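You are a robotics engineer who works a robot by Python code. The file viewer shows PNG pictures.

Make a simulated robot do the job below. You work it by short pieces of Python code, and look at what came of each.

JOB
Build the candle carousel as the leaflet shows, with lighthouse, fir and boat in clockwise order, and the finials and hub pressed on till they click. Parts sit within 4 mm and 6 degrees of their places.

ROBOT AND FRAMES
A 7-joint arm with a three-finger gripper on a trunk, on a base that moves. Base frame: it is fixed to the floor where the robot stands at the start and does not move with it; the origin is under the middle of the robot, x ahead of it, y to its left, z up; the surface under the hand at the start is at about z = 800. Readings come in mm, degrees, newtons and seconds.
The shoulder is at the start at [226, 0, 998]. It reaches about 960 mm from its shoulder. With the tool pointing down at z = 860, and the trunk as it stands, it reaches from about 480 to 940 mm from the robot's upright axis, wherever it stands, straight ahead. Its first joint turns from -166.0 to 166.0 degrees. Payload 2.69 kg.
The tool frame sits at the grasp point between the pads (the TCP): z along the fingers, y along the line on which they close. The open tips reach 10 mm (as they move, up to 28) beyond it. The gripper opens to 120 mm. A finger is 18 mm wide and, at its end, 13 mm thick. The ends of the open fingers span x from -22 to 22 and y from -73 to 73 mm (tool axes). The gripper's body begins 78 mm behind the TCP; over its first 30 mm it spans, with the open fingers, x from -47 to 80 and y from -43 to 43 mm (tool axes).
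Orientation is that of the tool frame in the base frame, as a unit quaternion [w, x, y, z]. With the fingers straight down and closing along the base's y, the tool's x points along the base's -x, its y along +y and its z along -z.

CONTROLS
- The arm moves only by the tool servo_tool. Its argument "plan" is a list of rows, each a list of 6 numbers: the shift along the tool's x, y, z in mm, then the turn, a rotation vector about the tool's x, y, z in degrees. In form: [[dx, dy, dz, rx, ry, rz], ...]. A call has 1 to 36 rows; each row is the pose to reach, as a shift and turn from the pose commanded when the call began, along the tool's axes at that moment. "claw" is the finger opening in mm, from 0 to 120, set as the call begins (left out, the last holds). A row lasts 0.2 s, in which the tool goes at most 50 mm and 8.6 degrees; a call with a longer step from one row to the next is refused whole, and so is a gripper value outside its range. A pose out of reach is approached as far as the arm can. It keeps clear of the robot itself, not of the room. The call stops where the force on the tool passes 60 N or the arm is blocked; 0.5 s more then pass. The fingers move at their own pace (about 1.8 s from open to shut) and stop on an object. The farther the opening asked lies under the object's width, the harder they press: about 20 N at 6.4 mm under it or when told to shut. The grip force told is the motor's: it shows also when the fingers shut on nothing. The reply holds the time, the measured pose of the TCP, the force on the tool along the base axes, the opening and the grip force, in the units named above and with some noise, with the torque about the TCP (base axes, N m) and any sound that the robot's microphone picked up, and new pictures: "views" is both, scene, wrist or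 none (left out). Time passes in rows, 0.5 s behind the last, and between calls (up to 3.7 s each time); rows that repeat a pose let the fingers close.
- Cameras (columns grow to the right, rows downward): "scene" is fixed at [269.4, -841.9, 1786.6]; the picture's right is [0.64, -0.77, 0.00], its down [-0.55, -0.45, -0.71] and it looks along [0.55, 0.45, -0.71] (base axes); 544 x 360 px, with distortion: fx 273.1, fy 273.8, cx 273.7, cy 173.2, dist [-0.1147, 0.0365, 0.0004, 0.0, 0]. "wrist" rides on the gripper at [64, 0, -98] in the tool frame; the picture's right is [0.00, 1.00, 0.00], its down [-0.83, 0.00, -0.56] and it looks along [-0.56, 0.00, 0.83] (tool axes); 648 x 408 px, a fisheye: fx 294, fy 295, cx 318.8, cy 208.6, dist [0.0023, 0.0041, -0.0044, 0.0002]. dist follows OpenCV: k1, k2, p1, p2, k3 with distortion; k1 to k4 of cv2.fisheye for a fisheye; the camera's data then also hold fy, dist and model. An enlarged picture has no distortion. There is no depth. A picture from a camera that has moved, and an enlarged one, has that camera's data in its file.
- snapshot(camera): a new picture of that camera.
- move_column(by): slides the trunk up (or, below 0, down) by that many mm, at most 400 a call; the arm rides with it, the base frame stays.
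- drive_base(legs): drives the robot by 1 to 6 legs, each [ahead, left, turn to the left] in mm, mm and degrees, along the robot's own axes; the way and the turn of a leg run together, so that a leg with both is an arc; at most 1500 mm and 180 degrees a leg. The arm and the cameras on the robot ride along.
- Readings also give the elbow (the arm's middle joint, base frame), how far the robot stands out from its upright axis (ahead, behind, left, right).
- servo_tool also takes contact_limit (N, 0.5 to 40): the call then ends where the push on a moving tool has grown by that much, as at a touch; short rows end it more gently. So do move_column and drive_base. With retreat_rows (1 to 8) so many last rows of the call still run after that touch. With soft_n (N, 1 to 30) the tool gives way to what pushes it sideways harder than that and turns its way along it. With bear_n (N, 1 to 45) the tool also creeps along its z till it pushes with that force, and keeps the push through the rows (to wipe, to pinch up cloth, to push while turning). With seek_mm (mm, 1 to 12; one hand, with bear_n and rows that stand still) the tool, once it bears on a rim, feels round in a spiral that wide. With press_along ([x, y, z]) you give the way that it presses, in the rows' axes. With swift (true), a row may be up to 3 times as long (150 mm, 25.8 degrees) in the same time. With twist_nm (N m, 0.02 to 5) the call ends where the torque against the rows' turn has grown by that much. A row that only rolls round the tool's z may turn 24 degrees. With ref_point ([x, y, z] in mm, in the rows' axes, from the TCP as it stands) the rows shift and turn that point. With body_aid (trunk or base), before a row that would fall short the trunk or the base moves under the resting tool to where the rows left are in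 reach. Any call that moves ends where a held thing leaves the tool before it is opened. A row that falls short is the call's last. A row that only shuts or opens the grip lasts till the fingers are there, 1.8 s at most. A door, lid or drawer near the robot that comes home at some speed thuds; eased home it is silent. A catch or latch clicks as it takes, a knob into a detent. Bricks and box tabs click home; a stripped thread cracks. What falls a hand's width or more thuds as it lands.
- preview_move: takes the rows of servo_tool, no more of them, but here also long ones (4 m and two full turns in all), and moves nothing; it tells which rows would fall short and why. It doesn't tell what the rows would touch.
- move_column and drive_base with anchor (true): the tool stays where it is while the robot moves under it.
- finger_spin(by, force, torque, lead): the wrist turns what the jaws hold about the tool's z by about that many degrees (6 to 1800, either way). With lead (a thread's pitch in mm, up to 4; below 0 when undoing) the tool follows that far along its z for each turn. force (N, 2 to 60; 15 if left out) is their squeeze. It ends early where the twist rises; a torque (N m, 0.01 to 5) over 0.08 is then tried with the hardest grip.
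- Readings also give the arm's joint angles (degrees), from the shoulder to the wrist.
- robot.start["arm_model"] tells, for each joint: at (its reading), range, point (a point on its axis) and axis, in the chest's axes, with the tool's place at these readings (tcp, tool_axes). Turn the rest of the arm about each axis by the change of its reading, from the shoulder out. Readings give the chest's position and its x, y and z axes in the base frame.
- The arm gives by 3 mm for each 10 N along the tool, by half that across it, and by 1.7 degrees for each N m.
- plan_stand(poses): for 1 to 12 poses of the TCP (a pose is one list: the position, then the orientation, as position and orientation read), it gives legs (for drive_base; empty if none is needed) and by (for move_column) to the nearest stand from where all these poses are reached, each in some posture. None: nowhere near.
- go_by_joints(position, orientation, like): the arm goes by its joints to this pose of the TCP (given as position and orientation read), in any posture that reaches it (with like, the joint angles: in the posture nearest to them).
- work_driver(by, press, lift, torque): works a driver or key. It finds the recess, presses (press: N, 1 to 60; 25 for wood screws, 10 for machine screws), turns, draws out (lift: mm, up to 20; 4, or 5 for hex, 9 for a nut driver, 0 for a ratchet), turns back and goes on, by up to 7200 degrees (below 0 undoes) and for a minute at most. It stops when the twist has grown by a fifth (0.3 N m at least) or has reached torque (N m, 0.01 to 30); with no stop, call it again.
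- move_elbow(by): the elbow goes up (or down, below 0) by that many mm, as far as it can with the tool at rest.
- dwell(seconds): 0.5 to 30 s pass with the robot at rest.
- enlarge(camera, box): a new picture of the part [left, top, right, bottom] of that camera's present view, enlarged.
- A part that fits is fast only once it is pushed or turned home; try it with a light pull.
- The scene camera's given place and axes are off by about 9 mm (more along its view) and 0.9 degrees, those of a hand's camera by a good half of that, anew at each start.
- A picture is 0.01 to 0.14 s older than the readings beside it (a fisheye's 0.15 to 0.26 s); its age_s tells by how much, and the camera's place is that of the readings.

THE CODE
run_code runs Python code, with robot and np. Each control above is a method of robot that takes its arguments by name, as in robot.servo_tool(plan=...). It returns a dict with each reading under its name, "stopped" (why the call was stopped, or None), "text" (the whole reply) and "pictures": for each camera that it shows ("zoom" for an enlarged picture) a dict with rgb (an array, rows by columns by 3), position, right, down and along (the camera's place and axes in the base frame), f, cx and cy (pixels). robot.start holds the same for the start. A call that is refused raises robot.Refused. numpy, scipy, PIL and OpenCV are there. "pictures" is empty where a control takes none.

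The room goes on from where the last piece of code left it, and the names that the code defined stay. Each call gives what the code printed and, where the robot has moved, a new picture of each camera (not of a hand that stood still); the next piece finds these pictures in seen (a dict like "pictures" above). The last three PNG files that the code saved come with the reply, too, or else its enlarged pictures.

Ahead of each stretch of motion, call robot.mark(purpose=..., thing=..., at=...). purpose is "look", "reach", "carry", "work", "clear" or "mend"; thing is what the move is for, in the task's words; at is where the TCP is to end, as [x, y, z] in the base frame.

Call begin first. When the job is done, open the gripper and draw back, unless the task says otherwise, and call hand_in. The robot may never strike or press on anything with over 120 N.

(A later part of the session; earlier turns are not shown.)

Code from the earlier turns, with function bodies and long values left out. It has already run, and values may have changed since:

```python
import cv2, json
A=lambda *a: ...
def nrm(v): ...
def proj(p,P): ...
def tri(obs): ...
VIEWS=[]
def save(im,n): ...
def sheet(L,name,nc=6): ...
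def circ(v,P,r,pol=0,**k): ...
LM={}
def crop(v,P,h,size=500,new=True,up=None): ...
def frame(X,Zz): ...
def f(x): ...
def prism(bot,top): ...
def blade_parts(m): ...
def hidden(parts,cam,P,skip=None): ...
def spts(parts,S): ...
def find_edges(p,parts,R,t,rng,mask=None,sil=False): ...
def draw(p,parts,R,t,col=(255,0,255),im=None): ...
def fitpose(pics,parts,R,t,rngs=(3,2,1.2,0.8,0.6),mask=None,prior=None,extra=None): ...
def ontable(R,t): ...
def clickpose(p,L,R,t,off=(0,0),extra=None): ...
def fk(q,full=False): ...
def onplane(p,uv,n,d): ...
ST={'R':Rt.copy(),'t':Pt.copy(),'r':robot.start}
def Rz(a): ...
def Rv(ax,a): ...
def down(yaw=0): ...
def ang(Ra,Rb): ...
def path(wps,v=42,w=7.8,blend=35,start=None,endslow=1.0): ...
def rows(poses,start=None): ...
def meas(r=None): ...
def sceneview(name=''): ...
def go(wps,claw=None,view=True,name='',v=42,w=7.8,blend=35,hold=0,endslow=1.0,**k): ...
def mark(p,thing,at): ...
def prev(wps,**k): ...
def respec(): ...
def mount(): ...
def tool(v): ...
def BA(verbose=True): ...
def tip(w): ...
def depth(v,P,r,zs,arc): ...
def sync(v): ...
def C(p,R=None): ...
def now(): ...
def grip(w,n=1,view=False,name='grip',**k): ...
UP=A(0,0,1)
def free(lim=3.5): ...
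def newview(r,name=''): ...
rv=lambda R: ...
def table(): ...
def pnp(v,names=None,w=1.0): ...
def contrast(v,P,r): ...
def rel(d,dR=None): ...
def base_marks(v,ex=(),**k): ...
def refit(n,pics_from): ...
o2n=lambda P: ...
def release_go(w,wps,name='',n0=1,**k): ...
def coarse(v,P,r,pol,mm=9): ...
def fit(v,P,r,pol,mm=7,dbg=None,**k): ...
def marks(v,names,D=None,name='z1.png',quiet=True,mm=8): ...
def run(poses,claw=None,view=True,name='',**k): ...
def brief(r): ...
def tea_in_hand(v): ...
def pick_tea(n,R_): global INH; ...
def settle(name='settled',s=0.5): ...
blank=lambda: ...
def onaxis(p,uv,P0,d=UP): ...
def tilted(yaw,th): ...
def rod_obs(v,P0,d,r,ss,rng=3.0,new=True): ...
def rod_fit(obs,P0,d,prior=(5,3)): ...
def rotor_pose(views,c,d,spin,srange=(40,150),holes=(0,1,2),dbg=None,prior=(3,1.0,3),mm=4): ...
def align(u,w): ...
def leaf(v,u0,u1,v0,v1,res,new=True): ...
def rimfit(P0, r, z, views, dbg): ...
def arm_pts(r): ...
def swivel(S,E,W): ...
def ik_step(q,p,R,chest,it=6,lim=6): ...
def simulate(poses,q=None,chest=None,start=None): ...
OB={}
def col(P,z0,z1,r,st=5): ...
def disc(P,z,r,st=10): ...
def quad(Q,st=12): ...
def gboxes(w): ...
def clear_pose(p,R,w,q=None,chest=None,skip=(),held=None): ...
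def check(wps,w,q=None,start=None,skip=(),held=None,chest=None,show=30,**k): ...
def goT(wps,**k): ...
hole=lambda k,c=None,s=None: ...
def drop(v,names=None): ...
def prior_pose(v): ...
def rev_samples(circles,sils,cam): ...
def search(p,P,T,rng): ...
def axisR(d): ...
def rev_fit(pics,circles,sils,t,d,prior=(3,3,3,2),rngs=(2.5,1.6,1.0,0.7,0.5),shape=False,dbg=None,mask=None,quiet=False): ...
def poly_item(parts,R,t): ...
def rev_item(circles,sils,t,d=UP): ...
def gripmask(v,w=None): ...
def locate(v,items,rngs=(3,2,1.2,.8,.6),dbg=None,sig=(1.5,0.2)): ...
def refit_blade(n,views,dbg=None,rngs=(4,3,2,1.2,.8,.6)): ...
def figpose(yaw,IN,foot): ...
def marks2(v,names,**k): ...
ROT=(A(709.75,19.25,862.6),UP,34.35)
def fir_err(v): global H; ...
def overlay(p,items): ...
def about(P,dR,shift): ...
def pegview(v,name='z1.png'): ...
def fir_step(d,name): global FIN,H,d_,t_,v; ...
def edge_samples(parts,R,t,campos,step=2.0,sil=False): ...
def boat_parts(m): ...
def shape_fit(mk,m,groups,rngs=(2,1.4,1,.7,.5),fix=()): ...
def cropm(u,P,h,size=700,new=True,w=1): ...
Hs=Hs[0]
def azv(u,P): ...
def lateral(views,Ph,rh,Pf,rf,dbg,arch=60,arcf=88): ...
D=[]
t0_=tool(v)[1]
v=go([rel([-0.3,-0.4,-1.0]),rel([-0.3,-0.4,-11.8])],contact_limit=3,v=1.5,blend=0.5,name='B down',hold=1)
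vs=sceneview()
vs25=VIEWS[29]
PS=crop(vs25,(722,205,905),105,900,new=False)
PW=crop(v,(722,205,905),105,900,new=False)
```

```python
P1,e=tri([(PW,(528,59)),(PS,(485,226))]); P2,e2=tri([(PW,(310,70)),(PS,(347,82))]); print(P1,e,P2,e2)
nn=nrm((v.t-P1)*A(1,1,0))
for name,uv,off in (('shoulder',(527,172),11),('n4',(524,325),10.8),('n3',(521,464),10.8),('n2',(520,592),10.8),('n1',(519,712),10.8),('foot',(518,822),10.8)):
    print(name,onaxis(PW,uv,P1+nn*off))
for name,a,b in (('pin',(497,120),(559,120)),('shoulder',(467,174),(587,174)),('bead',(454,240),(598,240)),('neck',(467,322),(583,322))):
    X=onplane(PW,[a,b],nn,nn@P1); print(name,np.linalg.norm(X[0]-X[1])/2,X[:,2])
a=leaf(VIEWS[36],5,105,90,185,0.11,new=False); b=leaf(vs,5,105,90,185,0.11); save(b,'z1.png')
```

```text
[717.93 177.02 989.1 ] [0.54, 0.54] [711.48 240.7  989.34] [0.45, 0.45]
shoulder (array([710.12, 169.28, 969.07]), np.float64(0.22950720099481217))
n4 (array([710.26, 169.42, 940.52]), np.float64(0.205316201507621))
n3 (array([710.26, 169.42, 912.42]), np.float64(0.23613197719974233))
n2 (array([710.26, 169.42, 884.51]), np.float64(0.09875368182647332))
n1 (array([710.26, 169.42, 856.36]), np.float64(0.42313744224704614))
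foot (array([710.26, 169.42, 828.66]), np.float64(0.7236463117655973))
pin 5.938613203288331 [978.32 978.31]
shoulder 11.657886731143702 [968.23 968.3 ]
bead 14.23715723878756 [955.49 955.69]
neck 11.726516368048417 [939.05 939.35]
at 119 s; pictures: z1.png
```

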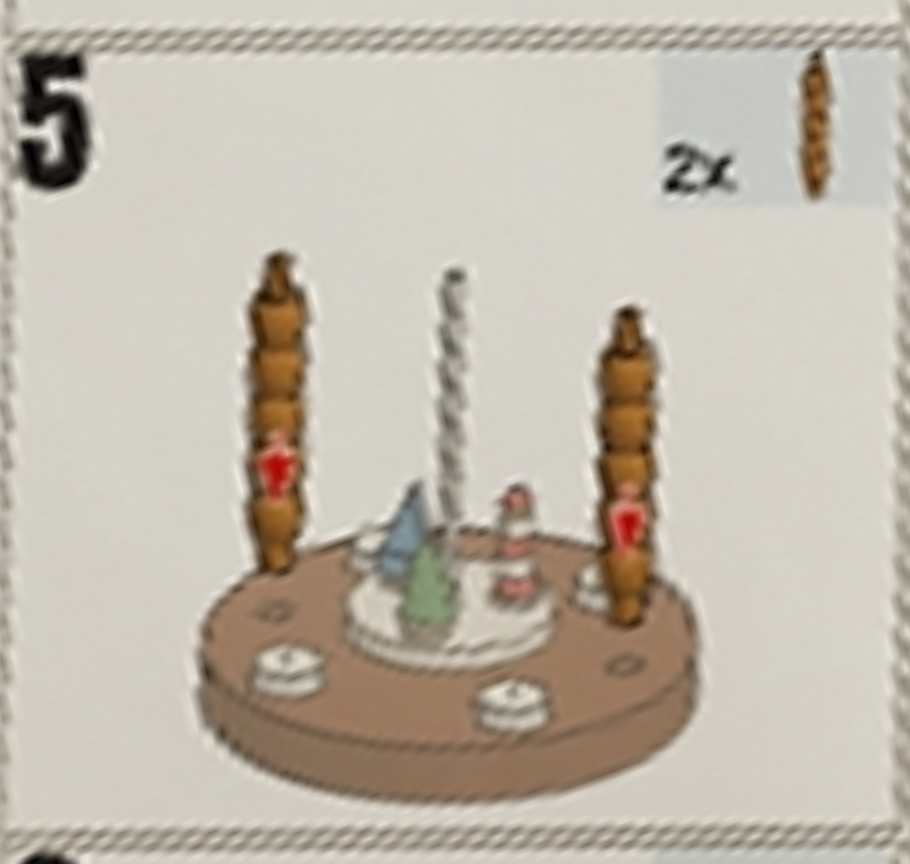

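```python
PO=[A(717.9,177.0,828.3),A(711.5,240.7,828.3)]
OB['post1']=np.r_[col(PO[0],835,958,14.2),col(PO[0],970,985,6)]; OB['post2']=np.r_[col(PO[1],835,958,14.2),col(PO[1],970,985,6)]
R,t=now(); RG=down(-55); GP=PO[0]+UP*119.5; hP=GP+UP*58
W1=[(t-R[:,2]*34+UP*20+A(-8,0,0),R),(A(625,100,1020),tilted(-15,15)),(hP+A(-15,-10,42),RG),(hP,RG)]
q1,s1=check(W1,24,blend=[20,45,25],show=40)
q2,s2=check([(GP,RG)],46,q1,s1,skip=('post1',),show=40)
heldP=np.array([[0,0,z,14] for z in np.arange(-20,125,15)])
PP=LM['hf']+UP*(119.5+22)
W2=[(GP+UP*62,RG),(A(795,105,1012),RG),(PP+UP*24,RG),(PP,RG)]
q3,s3=check(W2,28,q2,s2,skip=('post1',),held=heldP,blend=[22,40,15],show=45)
q4,s4=check([(PP-UP*22,RG)],44,q3,s3,skip=('post1',),show=60)
```

```text
rows 13 err 0.2 q [ 28. 115. -80.  86. -65. 101. -62.] margin [102.   6.  67.  16.  71.  11.  56.] maxstep 8.0 elbow [ 529. -120. 1159.]
    {'finger': (2, 'post1', 11), 'knuckle': (24, 'B', 0), 'box': (24, 'spindle', 0), 'body': (31, 'spindle', 0)}
 rows 4 err 0.1 q [ 29. 111. -83.  91. -69.  96. -60.] margin [135.  10.  64.  56.  95.  15. 110.] maxstep 2.0 elbow [ 536. -132. 1134.]
    {'knuckle': (17, 'post2', 3), 'finger': (20, 'post2', 3), 'link': (27, 'post2', 3), 'body': (36, 'post2', 3), 'camera': (37, 'post2', 3)}
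 rows 8 err 0.1 q [ 36. 110. -83.  73. -72. 102. -85.] margin [128.  10.  64.  57.  92.  11.  86.] maxstep 6.0 elbow [ 517. -170. 1132.]
    {'held': (13, 'base', 7), 'knuckle': (19, 'post2', 0), 'finger': (20, 'post2', 0), 'link': (27, 'post2', 0), 'body': (39, 'spindle', 7), 'camera': (44, 'post2', 0)}
 rows 2 err 0.1 q [ 37. 109. -84.  75. -73. 100. -84.] margin [127.  14.  63.  72.  91.  14.  87.] maxstep 1.0 elbow [ 518. -176. 1122.]
    {'finger': (36, 'L', 1), 'body': (38, 'spindle', 1), 'knuckle': (51, 'spindle', 0), 'link': (54, 'spindle', 1), 'camera': (59, 'spindle', 1)}
at 119 s; pictures: none, as the robot has not moved
```

```python
check(W1,46,blend=[20,45,25],show=25)
mark('clear','boat',W1[0][0])
grip(22)
mark('reach','post',GP)
v=goT(W1,claw=46,blend=[20,45,25],v=40,endslow=2,hold=1,name='P1 hover'); free(); prior_pose(v); vs=sceneview()
marks2(v,['tfl','hf','tfr','tnl'],name=None,mm=4); sync(v)
PCI=[[z,11.6,-65,65,1] for z in (112,84,56,28)]+[[140,11.4,-180,180,.7],[161,4.9,-180,180,.5]]; PSI=[]
pw=crop(v,PO[0]+UP*115,45,700); save(np.hstack([pw['rgb'],crop(vs,ROT[0]+UP*25,75,700)['rgb']]),'z1.png')
```

```text
rows 13 err 0.2 q [ 28. 115. -80.  86. -65. 101. -62.] margin [102.   6.  67.  16.  71.  11.  56.] maxstep 8.0 elbow [ 529. -120. 1159.]
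    {'finger': (13, 'post1', 11), 'box': (24, 'spindle', 0)}
t 120.0 pos [667.3, 32.9, 916.7] F [-0.16, 0.17, -0.09] T [-0.02, 0.0, 0.01] w 21.9 g 0.0 q [61.8, 97.0, -70.4, 130.6, -94.8, 90.0, -115.5] STOP: None
    rows 1 meas-cmd [ 1.61  1.27 -2.87] [ 0.1  -0.18 -0.02]
t 123.1 pos [718.3, 174.9, 1006.3] F [0.1, -0.7, 1.0] T [-0.02, 0.01, 0.0] w 45.9 g 0.0 q [27.9, 115.0, -80.0, 85.9, -65.2, 100.9, -62.2] STOP: None
    rows 15 meas-cmd [ 0.74 -0.38 -3.19] [-0.07 -0.11  0.1 ]
  pnp ['tfl', 'hf', 'tnl'] [] d [-0.92  0.36  1.59 -0.3  -0.09  0.07] res [0.32 0.06 0.12]
  vis tool [ 717.16  175.78 1007.72] off [-0.39  0.5  -1.78] [-0.25 -0.29  0.27]
at 123 s; pictures: scene, wrist, z1.png
```

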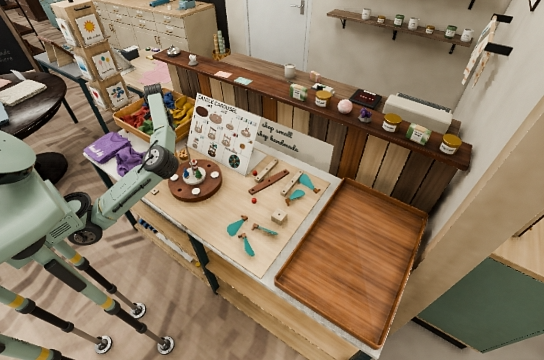

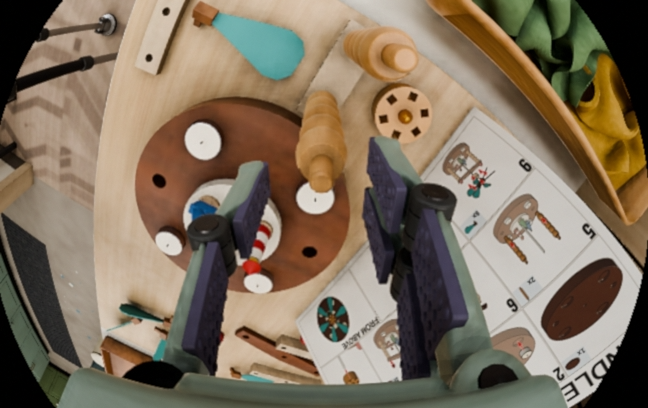

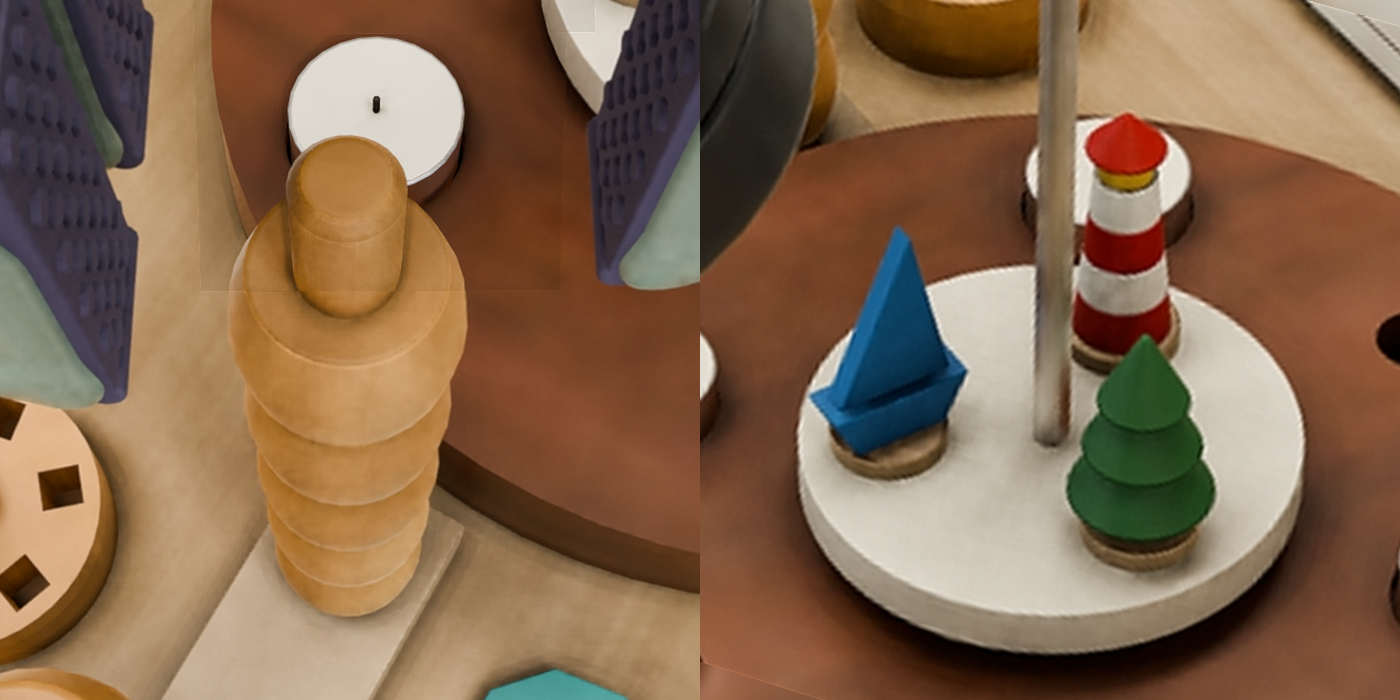

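```python
def prof_samples(prof,cam,rings=(),step=1.2):
    """outline of a turned part; prof: (z,r) polyline"""
    zs,rs=np.array(prof).T; az=np.arctan2(cam[1],cam[0]); dist=np.hypot(*cam[:2]); P=[];T=[];W=[]
    z=np.arange(zs[0]+.2,zs[-1]-.2,0.08); r=np.interp(z,zs,rs); k=(np.interp(z+.15,zs,rs)-np.interp(z-.15,zs,rs))/.3; k2=np.abs(np.gradient(k))
    cs=(r+k*(cam[2]-z))/dist; ok=(np.abs(cs)<0.999)&(k2<0.05)&(np.abs(k)<3)
    for s in (-1,1):
        a=az+s*np.arccos(np.clip(cs,-1,1)); Q=np.c_[r*np.cos(a),r*np.sin(a),z]; N=np.c_[np.cos(a),np.sin(a),-k]; last=None
        for i in np.where(ok)[0]:
            if last is None or np.linalg.norm(Q[i]-last)>step: last=Q[i]; P.append(Q[i]); T.append(nrm(np.cross(N[i],cam-Q[i]))); W.append(1.)
    for z0,r0,a0,a1,w in rings:
        a=az+np.radians(np.linspace(a0,a1,max(6,int(np.radians(a1-a0)*r0/step)))); P+=list(np.c_[r0*np.cos(a),r0*np.sin(a),z0+0*a]); T+=list(np.c_[-np.sin(a),np.cos(a),0*a]); W+=[w]*len(a)
    P=np.array(P); d=cam-P; d/=np.linalg.norm(d,axis=1)[:,None]; X=P[:,None]+d[:,None]*np.arange(2,200,1.5)[None,:,None]
    hid=(np.hypot(X[...,0],X[...,1])<np.interp(X[...,2],zs,rs,left=0,right=0)-0.15).any(1)
    return P[~hid],np.array(T)[~hid],np.array(W)[~hid],np.full((~hid).sum(),-1)
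_rev_samples=rev_samples
def rev_samples(circles,sils,cam):
    if isinstance(sils,dict): return prof_samples(sils['prof'],cam,circles)
    return _rev_samples(circles,sils,cam)
zz=np.linspace(0,140,141); PPROF={'prof':[(0,11.6)]+[(z,11.6+2.6*np.sin(np.pi*(z%28)/28)) for z in zz[1:-1]]+[(140,11.6),(140.01,6),(159.6,6),(161,4.8)]}
PRING=[[159.6,6,95,265,1],[140,11.6,95,265,.7],[140,6,-70,70,.7]]
def post_fit(views,t,d,prior=(3,3,3,1),D=None,ring=None,zc=95):
    pics=[cropm(u,t+d*zc,48 if u.cam=='wrist' else 95,800) for u in views]
    return rev_fit(pics,ring or PRING,PPROF,t,d,prior=prior,dbg=D,mask=lambda p,P:p['mask'](p,None,P) if 'mask' in p else 1)
D=[]; t_,d_=post_fit([v],PO[0],UP,(3,3,1.5,0.3),D); R,t=tool(v); print('top bead in tool',(t_+d_*126-t)@R)
VPH=v; v.zat((785,207,835),40)
GP=t_+d_*119.5
v=goT([(GP+UP*35,RG),(GP,RG)],contact_limit=4,name='P1 at',blend=10); free(); prior_pose(v); marks2(v,['tfl','hf','tnl','hn'],name=None,mm=4); sync(v)
t_,d_=post_fit([v],t_,UP,(3,3,1.5,0.3),D); R,t=tool(v); print('in tool',(t_+d_*119.5-t)@R); sheet(D,'z1.png',2)
```

```text
rev [717.92 177.56 829.01] tilt [-0.16  0.18] rms 0.092
top bead in tool [ 1.73  1.68 52.7 ]
t 125.9 pos [718.4, 176.8, 946.6] F [0.0, 0.2, 0.8] T [0.02, -0.02, 0.02] w 45.9 g 0.2 q [29.1, 110.6, -83.2, 91.2, -68.7, 95.7, -60.3] STOP: None
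    rows 4 meas-cmd [ 0.42 -0.63 -3.69] [0.12 0.17 0.14]
  pnp ['tnl', 'hn'] ['tfl:rej'] d [-0.06  0.91  1.22 -0.1  -0.13 -0.14] res [0.41 0.06]
  vis tool [718.58 177.17 946.12] off [ 0.59 -0.27 -4.17] [-0.02  0.18  0.41]
  rev [717.48 176.85 828.41] tilt [0.2  0.19] rms 0.086
in tool [ 0.46 -0.52 -1.79]
at 126 s; pictures: scene, wrist, z1.png
```

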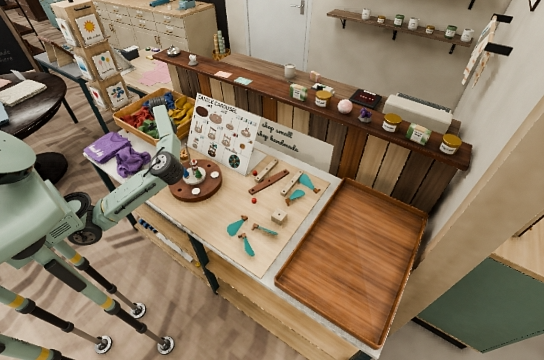

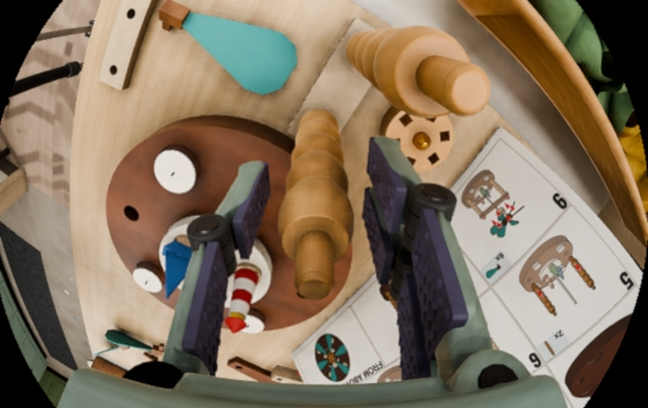

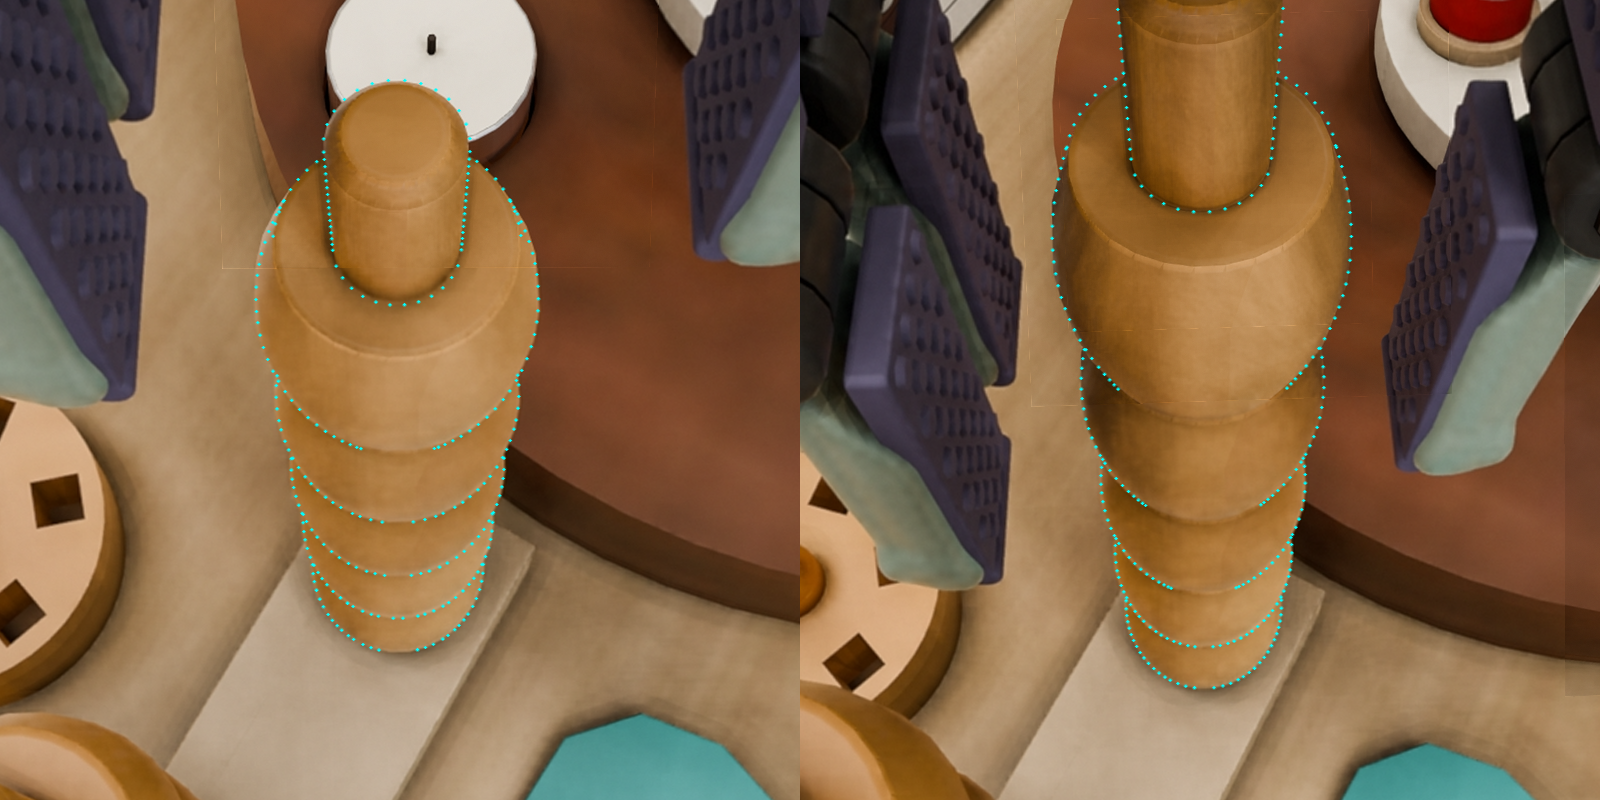

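```python
def lift_then(wps,first,blend,v=36,endslow=2.5,**k):
    ps=path([C(*w) for w in wps],v,7.8,blend,endslow=endslow); j=[i for i,p in enumerate(ps) if p[0][2]>ST['t'][2]+first[-1]+4][0]
    ps=[rel([0,0,z]) for z in first]+ps[j:]; assert len(ps)<=36
    return run(ps,**k)
v=grip(21,view=True,name='P1 grip'); assert 25<ST['r']['gripper_width']<30; free(); prior_pose(v); marks2(v,['tnl','hn'],name=None,mm=4); sync(v); R,t=tool(v)
t_,d_=post_fit([v],t_,UP,(3,3,1.5,1)); PIN=((t_-t)@R,d_@R); print(PIN)
PP=LM['hf']+UP*23-RG@PIN[0]
mark('carry','post',PP-UP*23)
W2=[(t+UP*66,R),(A(795,105,1014),RG),(PP+UP*24,RG),(PP,RG)]
v=lift_then(W2,[2,8,18],[22,40,15],name='P1 over'); free()
v=settle('P1 over'); vs=sceneview(); prior_pose(v); D=[]
marks2(v,['hf','hn','tfr','tfl','tnr','tnl'],D=D,name='z2.png',mm=4); sync(v); R,t=tool(v); D=[]
t_,d_=post_fit([v],t+R@PIN[0],R@PIN[1],(3,3,1,1),D); print('end - hole',t_-d_*18-LM['hf'],'in tool',(t_-t)@R)
sheet([crop(v,LM['hf']+UP*8,25,600)['rgb'],crop(vs,LM['hf']+UP*15,40,600)['rgb']],'z1.png',2)
```

```text
t 126.6 pos [718.4, 176.8, 946.6] F [0.21, 0.35, -0.07] T [0.0, -0.01, -0.04] w 27.7 g 11.1 q [29.1, 110.5, -83.2, 91.3, -68.7, 95.7, -60.3] STOP: None
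    rows 1 meas-cmd [ 0.42 -0.63 -3.69] [0.22 0.11 0.08]
  pnp ['tnl', 'hn'] [] d [-0.02  1.03  0.18 -0.03 -0.04 -0.08] res [0.39 0.05]
  vis tool [718.72 177.51 944.99] off [ 0.74  0.08 -5.29] [0.12 0.12 0.41]
  rev [717.73 177.43 828.95] tilt [0.44 0.26] rms 0.084
(array([ -0.56,  -0.59, 116.05]), array([ 0.01,  0.01, -1.  ]))
t 129.5 pos [806.7, 29.0, 984.9] F [-0.1, -0.2, -0.1] T [-0.02, -0.01, -0.01] w 27.7 g 19.5 q [36.1, 110.3, -82.6, 72.9, -72.5, 102.6, -84.3] STOP: None
    rows 13 meas-cmd [ 0.12  0.73 -2.15] [ 0.12  0.12 -0.28]
t 130.0 pos [806.7, 29.1, 985.1] F [-0.09, 0.21, -0.6] T [0.0, 0.0, -0.02] w 27.7 g 18.8 q [36.1, 110.3, -82.6, 72.8, -72.4, 102.6, -84.4] STOP: None
  pnp ['hn', 'tfr', 'tfl', 'tnr'] ['hf:rej', 'tnl:out'] d [-0.61 -0.3  -1.41  0.07  0.11 -0.08] res [0.04 0.04 0.05 0.34]
  vis tool [807.76  29.46 983.54] off [ 1.18  1.19 -3.51] [0.13 0.02 0.18]
  rev [807.93  28.76 867.42] tilt [-0.1   0.53] rms 0.096
end - hole [0.81 1.06 6.71] in tool [ -0.58  -0.45 116.12]
at 130 s; pictures: scene, wrist, z2.png, z1.png
```

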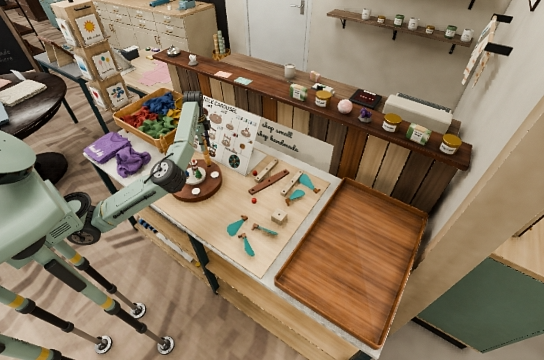

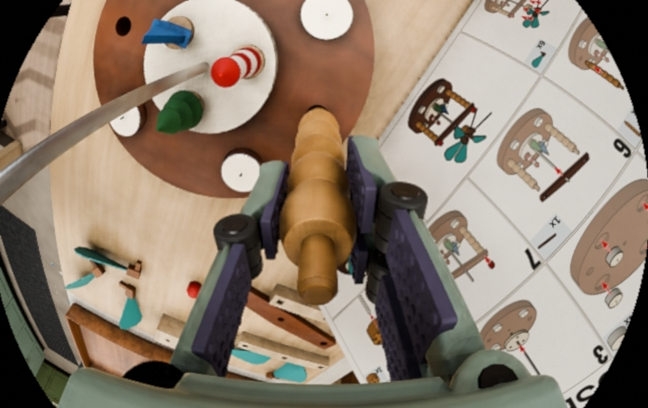

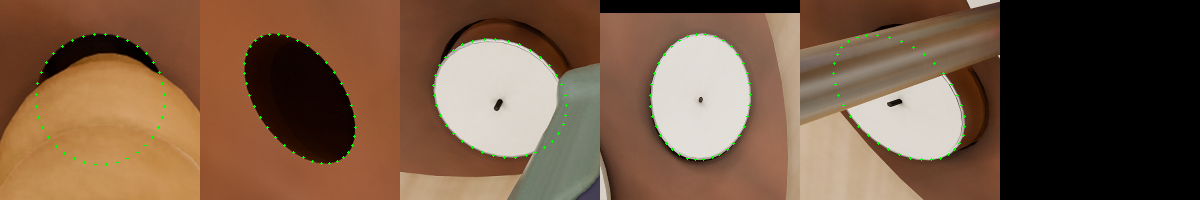

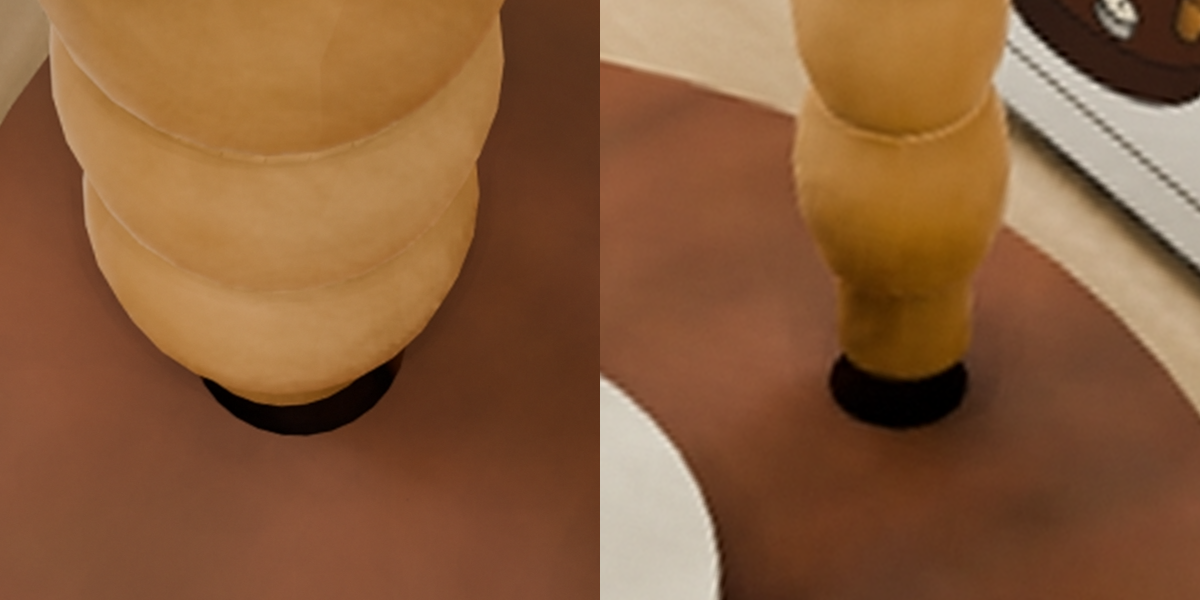

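```python
PPROF={'prof':[(-17.5,7.7),(-16.2,8.9),(-0.01,8.9)]+PPROF['prof']}
def post_two(v,vs,t,d,Hh,D):
    pics=[cropm(v,t+d*95,48,800),cropm(v,t+d*5,25,600),cropm(vs,t+d*25,55,800)]
    t,d=rev_fit(pics,PRING,PPROF,t,d,prior=(3,3,3,1),dbg=D,mask=lambda p,P:p['mask'](p,None,P) if 'mask' in p else (P[:,2]<t[2]+85))
    Hs_=[circ(u,Hh,9.38,1,arc=(azv(u,Hh)-a,azv(u,Hh)+a),rng=1.2,fixr=True)[0]-Hh for u,a in ((v,55),(vs,85))]
    print('hole seen',Hs_,'end - hole',t-d*17-Hh); return t,d
D=[]; t_,d_=post_two(v,vs,t_,d_,LM['hf'],D); sheet([cv2.resize(x,(500,500),interpolation=cv2.INTER_AREA) for x in D],'z1.png',3)
```

```text
rev [808.09  28.61 866.85] tilt [-0.07  0.43] rms 0.08
hole seen [array([-0.04,  0.35,  0.  ]), array([-0.02,  0.28,  0.  ])] end - hole [0.96 0.94 7.14]
at 130 s; pictures: z1.png
```

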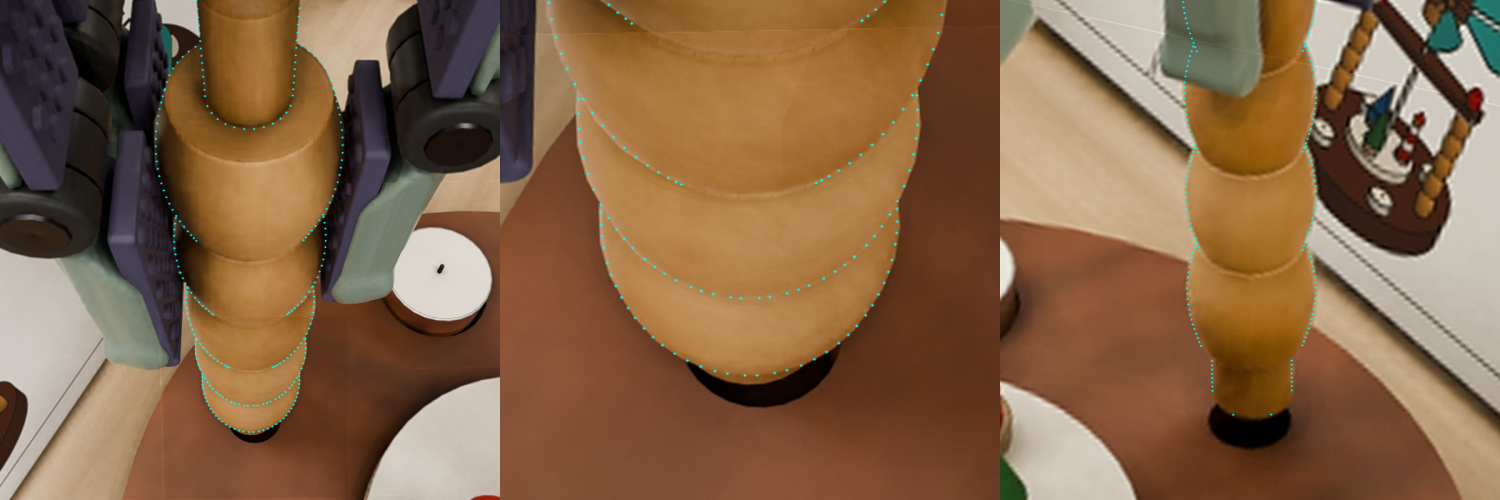

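```python
R,t=tool(v); PIN=((t_-t)@R,d_@R)
v=go([rel([-1.0,-0.6,-3.5]),rel([-1.0,-0.6,-25])],contact_limit=5,v=2.5,blend=1.5,name='P1 down',hold=1); vs=sceneview(); prior_pose(v)
marks2(v,['hn','tfr','tfl'],name=None,mm=4); sync(v); R,t=tool(v); D=[]
t_,d_=post_fit([v],t+R@PIN[0],R@PIN[1],(3,3,1,1)); print('shoulder - hole',t_-LM['hf']); save(crop(vs,LM['hf']+UP*15,40,500)['rgb'],'z1.png')
```

```text
t 132.8 pos [806.9, 28.2, 960.1] F [-0.3, 0.1, 2.4] T [-0.02, -0.01, 0.01] w 27.7 g 19.3 q [37.1, 108.5, -83.5, 75.7, -73.5, 100.5, -83.3] STOP: None
    rows 13 meas-cmd [ 1.32  0.53 -1.95] [ 0.12  0.12 -0.28]
  pnp ['hn', 'tfr', 'tfl'] [] d [ 0.96 -0.56 -0.38 -0.07  0.13 -0.12] res [0.02 0.07 0.04]
  vis tool [806.38  29.07 959.09] off [ 0.8   1.4  -2.96] [ 0.06 -0.07  0.18]
  rev [806.59  28.4  843.4 ] tilt [-0.19  0.58] rms 0.093
shoulder - hole [-0.56  0.86  0.69]
at 133 s; pictures: scene, wrist, z1.png
```

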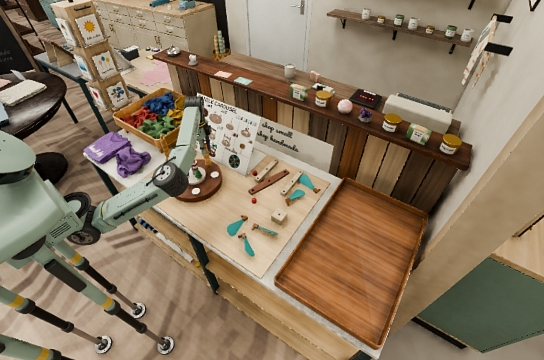

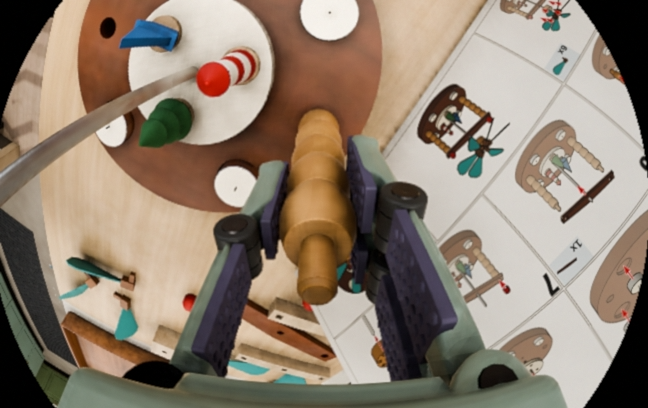

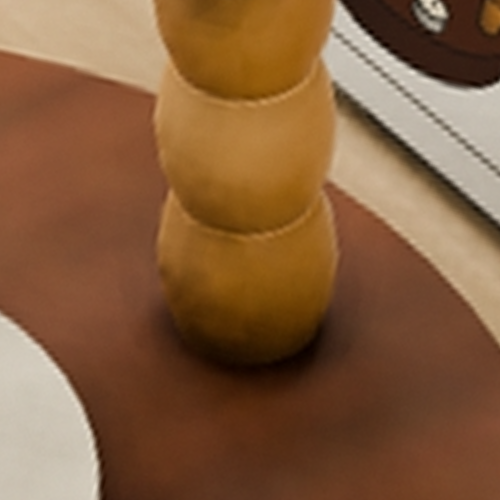

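```python
OB['post1']=np.r_[col(LM['hf'],850,972,14.2),col(LM['hf'],984,999,6)]
R,t=now(); GP=PO[1]+UP*120.5; hP=GP+UP*57
W1=[(t+UP*105,R),(hP+UP*55+A(6,-14,0),RG),(hP,RG)]
q1,s1=check(W1,46,blend=[28,28],show=25)
mark('clear','post',W1[0][0])
grip(46)
mark('reach','post',GP)
v=goT(W1,blend=[28,28],v=40,endslow=2,hold=1,name='P2 hover'); free(); prior_pose(v)
marks2(v,['tnl','hn','tfl','tnr'],name=None,mm=4); sync(v); D=[]
t_,d_=post_fit([v],PO[1],UP,(3,3,1.5,0.3),D); R,t=tool(v); e=(t_+d_*126-t)@R; print('top bead in tool',e); assert np.abs(e[:2]).max()<5
VPH2=v; v.zat((785,207,835),40)
GP=t_+d_*120.5
v=goT([(GP+UP*35,RG),(GP,RG)],contact_limit=4,name='P2 at',blend=10); free(); prior_pose(v); marks2(v,['tnl','hn','tfl'],name=None,mm=4); sync(v)
t_,d_=post_fit([v],t_,UP,(3,3,1.5,0.3),D); R,t=tool(v); print('in tool',(t_+d_*119.5-t)@R); sheet([cv2.resize(x,(500,500),interpolation=cv2.INTER_AREA) for x in D],'z1.png',2)
```

```text
rows 11 err 0.1 q [ 19. 115. -82.  81. -66. 101. -58.] margin [127.   5.  64.  63.  91.   6.  85.] maxstep 5.0 elbow [ 544.  -69. 1160.]
    {'link': (7, 'post1', 0), 'finger': (9, 'post1', 1), 'knuckle': (12, 'post1', 0)}
t 133.6 pos [805.5, 29.1, 959.7] F [0.07, -0.35, 0.59] T [-0.01, -0.04, -0.01] w 45.5 g 0.1 q [37.2, 108.5, -83.5, 75.8, -73.6, 100.4, -83.2] STOP: None
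    rows 1 meas-cmd [-0.08  1.43 -2.35] [ 0.12  0.12 -0.28]
t 136.5 pos [713.1, 241.2, 1004.1] F [0.1, 0.6, 0.0] T [0.0, 0.05, 0.01] w 45.5 g 0.1 q [18.5, 115.7, -82.6, 80.9, -65.3, 100.5, -58.4] STOP: None
    rows 13 meas-cmd [ 2.4   1.9  -4.66] [ 0.16 -0.12 -0.  ]
  pnp ['tnl', 'hn', 'tfl'] [] d [-0.24  0.17 -1.18  0.02 -0.01 -0.18] res [0.48 0.06 0.23]
  vis tool [ 712.39  241.29 1004.9 ] off [ 1.69  1.99 -3.86] [0.1  0.06 0.46]
  rev [711.53 242.51 829.01] tilt [ 0.09 -0.04] rms 0.093
top bead in tool [ 1.21  0.19 49.9 ]
t 139.0 pos [710.8, 240.2, 949.7] F [0.5, -0.2, 0.3] T [0.03, 0.0, 0.02] w 45.5 g 0.1 q [19.9, 111.9, -85.3, 86.7, -68.2, 95.6, -55.5] STOP: None
    rows 4 meas-cmd [ 0.77 -0.23 -3.66] [ 0.1   0.06 -0.08]
  pnp ['tnl', 'hn', 'tfl'] [] d [ 0.29  1.17  0.55 -0.09 -0.02 -0.12] res [0.38 0.05 0.06]
  vis tool [710.49 241.11 950.13] off [ 0.46  0.68 -3.24] [-0.04  0.14  0.15]
  rev [711.43 242.05 828.45] tilt [0.1 0.1] rms 0.091
in tool [0.29 1.61 2.18]
at 139 s; pictures: scene, wrist, z1.png
```

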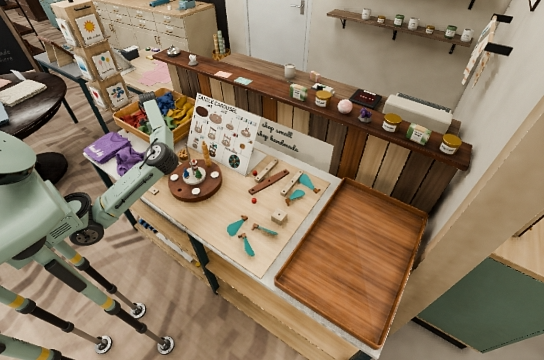

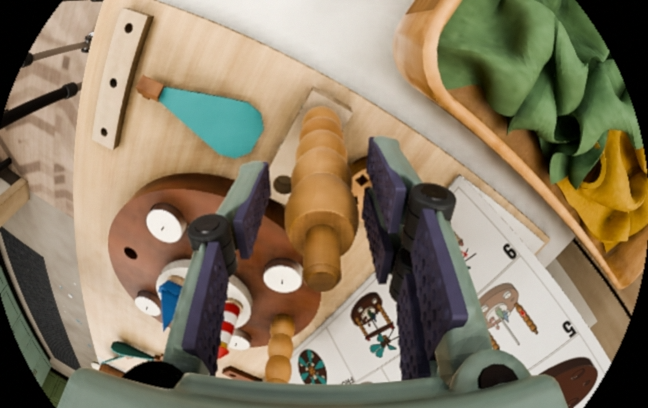

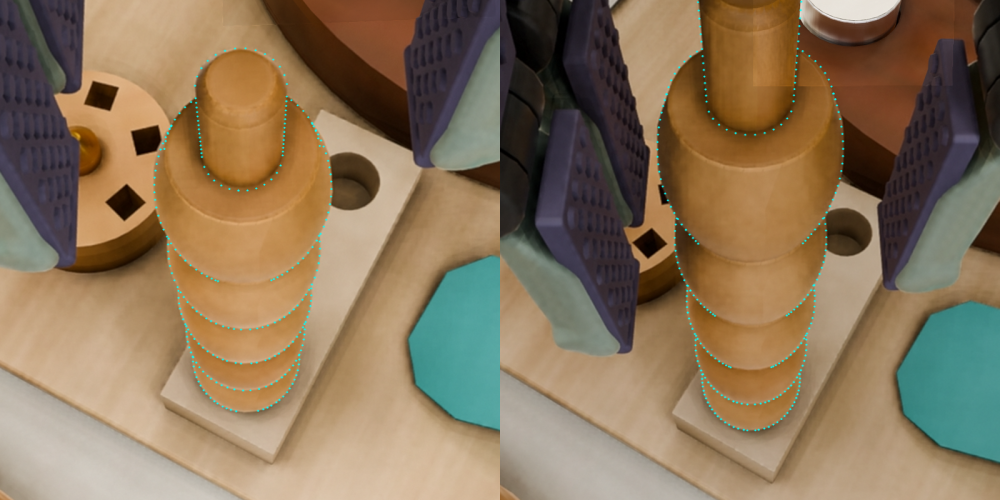

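```python
v=grip(21,view=True,name='P2 grip'); assert 25<ST['r']['gripper_width']<30; free(); prior_pose(v); marks2(v,['tnl','hn','tfl'],name=None,mm=4); sync(v); R,t=tool(v)
t_,d_=post_fit([v],t_,UP,(3,3,1.5,1)); PIN=((t_-t)@R,d_@R); print(PIN)
RG2=down(-45); PP=LM['hn']+UP*22.5-RG2@A(-0.55,-0.5,PIN[0][2]); OB.pop('post2')
W2=[(t+UP*64,R),(A(612,120,1014),RG2),(PP+UP*24,RG2),(PP,RG2)]
check(W2,28,held=heldP,blend=[22,50,15],show=35)
mark('carry','post',PP-UP*22)
v=lift_then(W2,[2,8,18],[22,50,15],name='P2 over'); free()
v=settle('P2 over'); vs=sceneview(); prior_pose(v); D=[]
marks2(v,['tfr','tfl','tnr','tnl'],name=None,mm=4); sync(v); R,t=tool(v)
t_,d_=post_fit([v],t+R@PIN[0],R@PIN[1],(3,3,1,1)); print('end - hole',t_-d_*17-LM['hn'],'in tool',(t_-t)@R)
sheet([crop(v,LM['hn']+UP*8,25,500)['rgb'],crop(vs,LM['hn']+UP*15,40,500)['rgb']],'z1.png',2)
```

```text
t 140.3 pos [711.4, 240.5, 950.6] F [0.13, -0.23, 0.09] T [-0.02, -0.05, 0.0] w 27.6 g 19.2 q [19.8, 112.0, -85.3, 86.8, -68.3, 95.6, -55.4] STOP: None
    rows 1 meas-cmd [ 1.37  0.07 -2.76] [-0.01  0.12 -0.24]
  pnp ['tnl', 'hn', 'tfl'] [] d [ 0.75  0.67 -0.86 -0.03  0.11 -0.11] res [0.42 0.05 0.06]
  vis tool [710.09 241.68 948.54] off [ 0.07  1.25 -4.83] [-0.01  0.06  0.16]
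  rev [710.91 242.51 828.24] tilt [-0.47 -0.45] rms 0.09
(array([  0.39,   1.27, 120.29]), array([-0.  , -0.01, -1.  ]))
 rows 10 err 0.1 q [ 60. 107. -65. 115. -63. 104. -73.] margin [104.   8.  62.  32.  96.  10.  99.] maxstep 8.0 elbow [ 422. -279. 1119.]
    {'held': (14, 'base', 9), 'finger': (17, 'crate', 0), 'body': (33, 'spindle', 9)}
t 143.7 pos [612.8, 10.1, 987.6] F [1.2, -0.4, -0.5] T [-0.01, 0.02, -0.02] w 27.6 g 18.9 q [60.3, 106.8, -64.8, 115.1, -63.3, 104.2, -72.6] STOP: None
    rows 15 meas-cmd [ 0.98 -0.02 -2.71] [ 0.1   0.02 -0.13]
t 144.2 pos [612.7, 10.3, 987.8] F [-0.17, -0.32, -0.43] T [-0.03, 0.05, -0.04] w 27.6 g 19.6 q [60.3, 106.8, -64.8, 115.1, -63.3, 104.2, -72.6] STOP: None
  pnp ['tfl', 'tnl'] ['tnr:rej'] d [ 0.08  0.87 -0.83  0.14 -0.02 -0.02] res [0.14 0.15]
  vis tool [612.51  10.51 986.99] off [ 0.69  0.39 -3.32] [ 0.25  0.16 -0.03]
  rev [612.76  11.97 867.25] tilt [-0.28 -0.63] rms 0.097
end - hole [0.92 1.54 7.57] in tool [  0.33   0.99 119.74]
at 144 s; pictures: scene, wrist, z1.png
```

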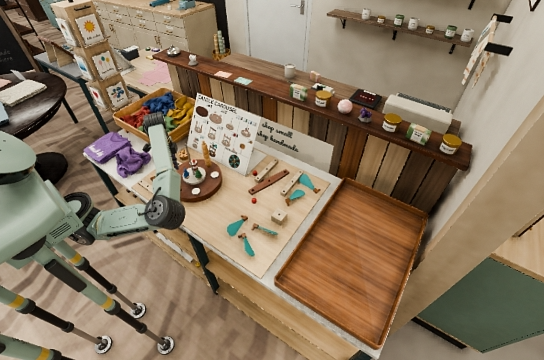

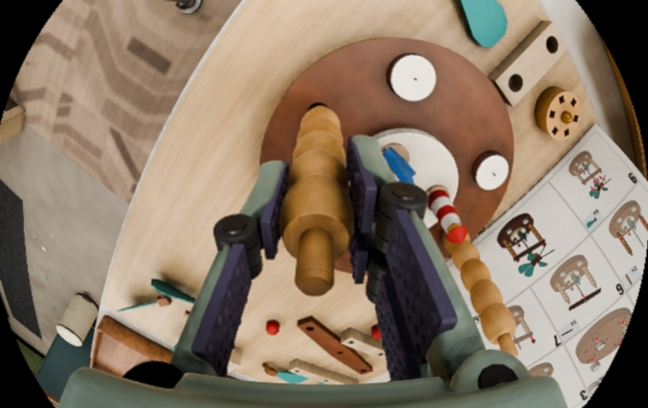

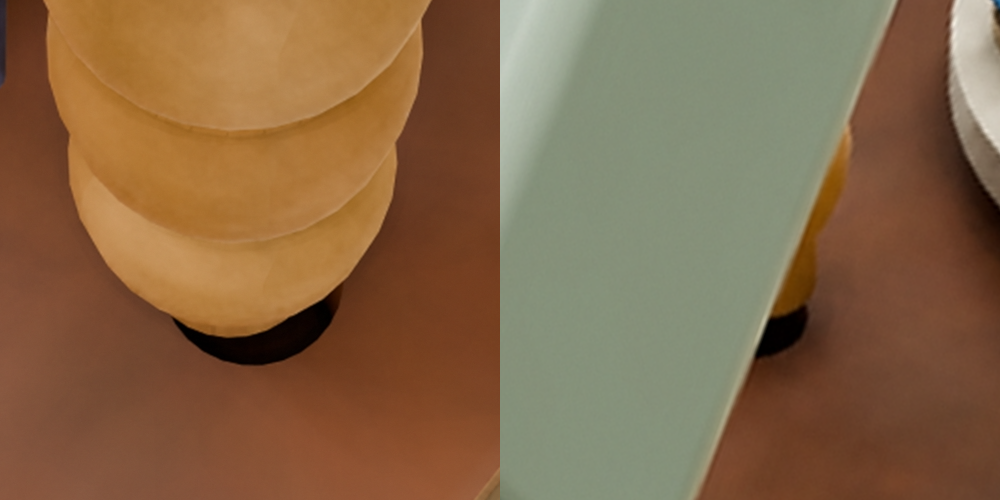

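```python
Hh=LM['hn']; a=azv(v,Hh); Hw=circ(v,Hh,9.38,1,arc=(a-50,a+70),rng=1.2,fixr=True); print(Hw[0]-Hh,Hw[2])
D=[]; pics=[cropm(v,t_+d_*95,48,800),cropm(v,t_+d_*5,25,600)]
t_,d_=rev_fit(pics,PRING,PPROF,t_,d_,prior=(3,3,3,1),dbg=D,mask=lambda p,P:p['mask'](p,None,P)); print('end - hole',t_-d_*17-Hw[0])
p=crop(vs,Hh+UP*15,28,600); im=overlay(p,[(Hh,9.38,(0,255,0))]); Rr=axisR(d_)
for q in proj(p,rev_samples([],PPROF,(p['position']-t_)@Rr)[0]@Rr.T+t_): cv2.circle(im,(int(q[0]),int(q[1])),1,(0,255,255),-1)
sheet([D[1],im],'z1.png',2)
```

```text
[-0.64  0.26  0.  ] 0.015576343549458908
  rev [612.76  12.18 868.82] tilt [-0.46 -0.55] rms 0.073
end - hole [1.61 1.46 9.13]
at 144 s; pictures: z1.png
```

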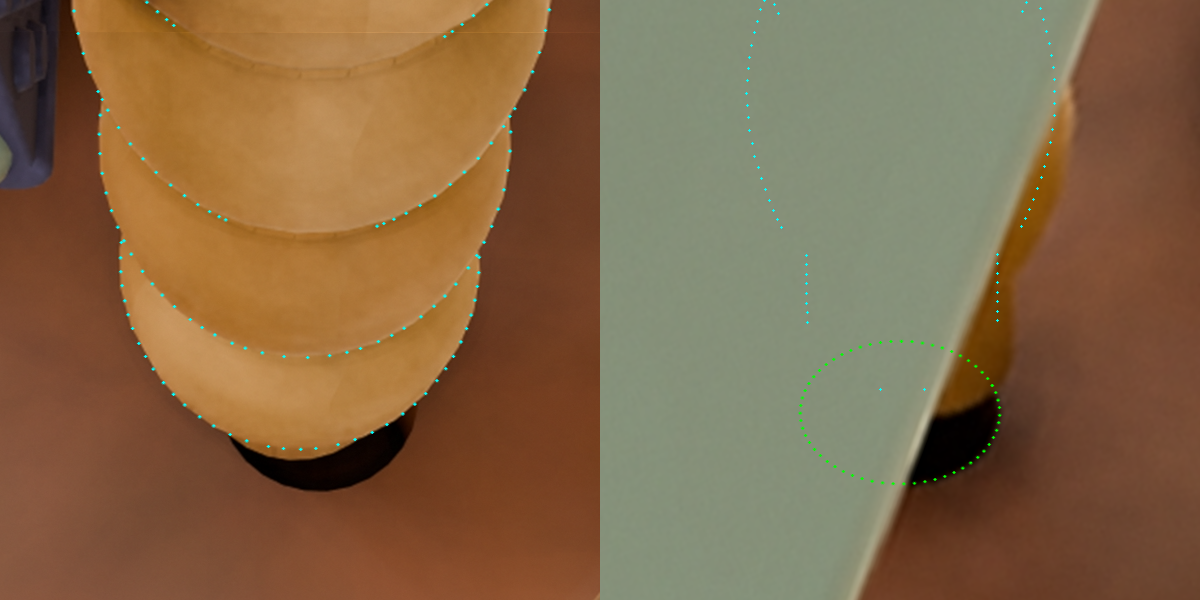

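```python
R,t=tool(v); t0_=t.copy()
v=go([rel([-2.2,-0.8,-3.0]),rel([-2.2,-0.8,-24.5])],contact_limit=5,v=2.5,blend=1.5,name='P2 down',hold=1); vs=sceneview(); prior_pose(v)
marks2(v,['tfl','tnl'],name=None,mm=4); sync(v); print(tool(v)[1]-t0_)
sheet([crop(v,LM['hn']+UP*8,25,500)['rgb'],crop(vs,LM['hn']+UP*15,40,500)['rgb']],'z1.png',2)
```

```text
t 147.0 pos [611.1, 10.4, 964.7] F [-0.7, 0.3, 0.8] T [-0.01, 0.06, 0.0] w 27.6 g 19.0 q [60.8, 105.0, -66.9, 117.6, -65.4, 102.4, -72.0] STOP: None
    rows 13 meas-cmd [ 1.48  1.08 -1.11] [ 0.14  0.13 -0.13]
  pnp ['tfl', 'tnl'] [] d [ 0.37  0.99 -0.03  0.06  0.05  0.04] res [0.05 0.11]
  vis tool [610.44  10.94 963.  ] off [ 0.82  1.62 -2.8 ] [ 0.19  0.21 -0.01]
[ -2.07   0.43 -23.99]
at 147 s; pictures: scene, wrist, z1.png
```

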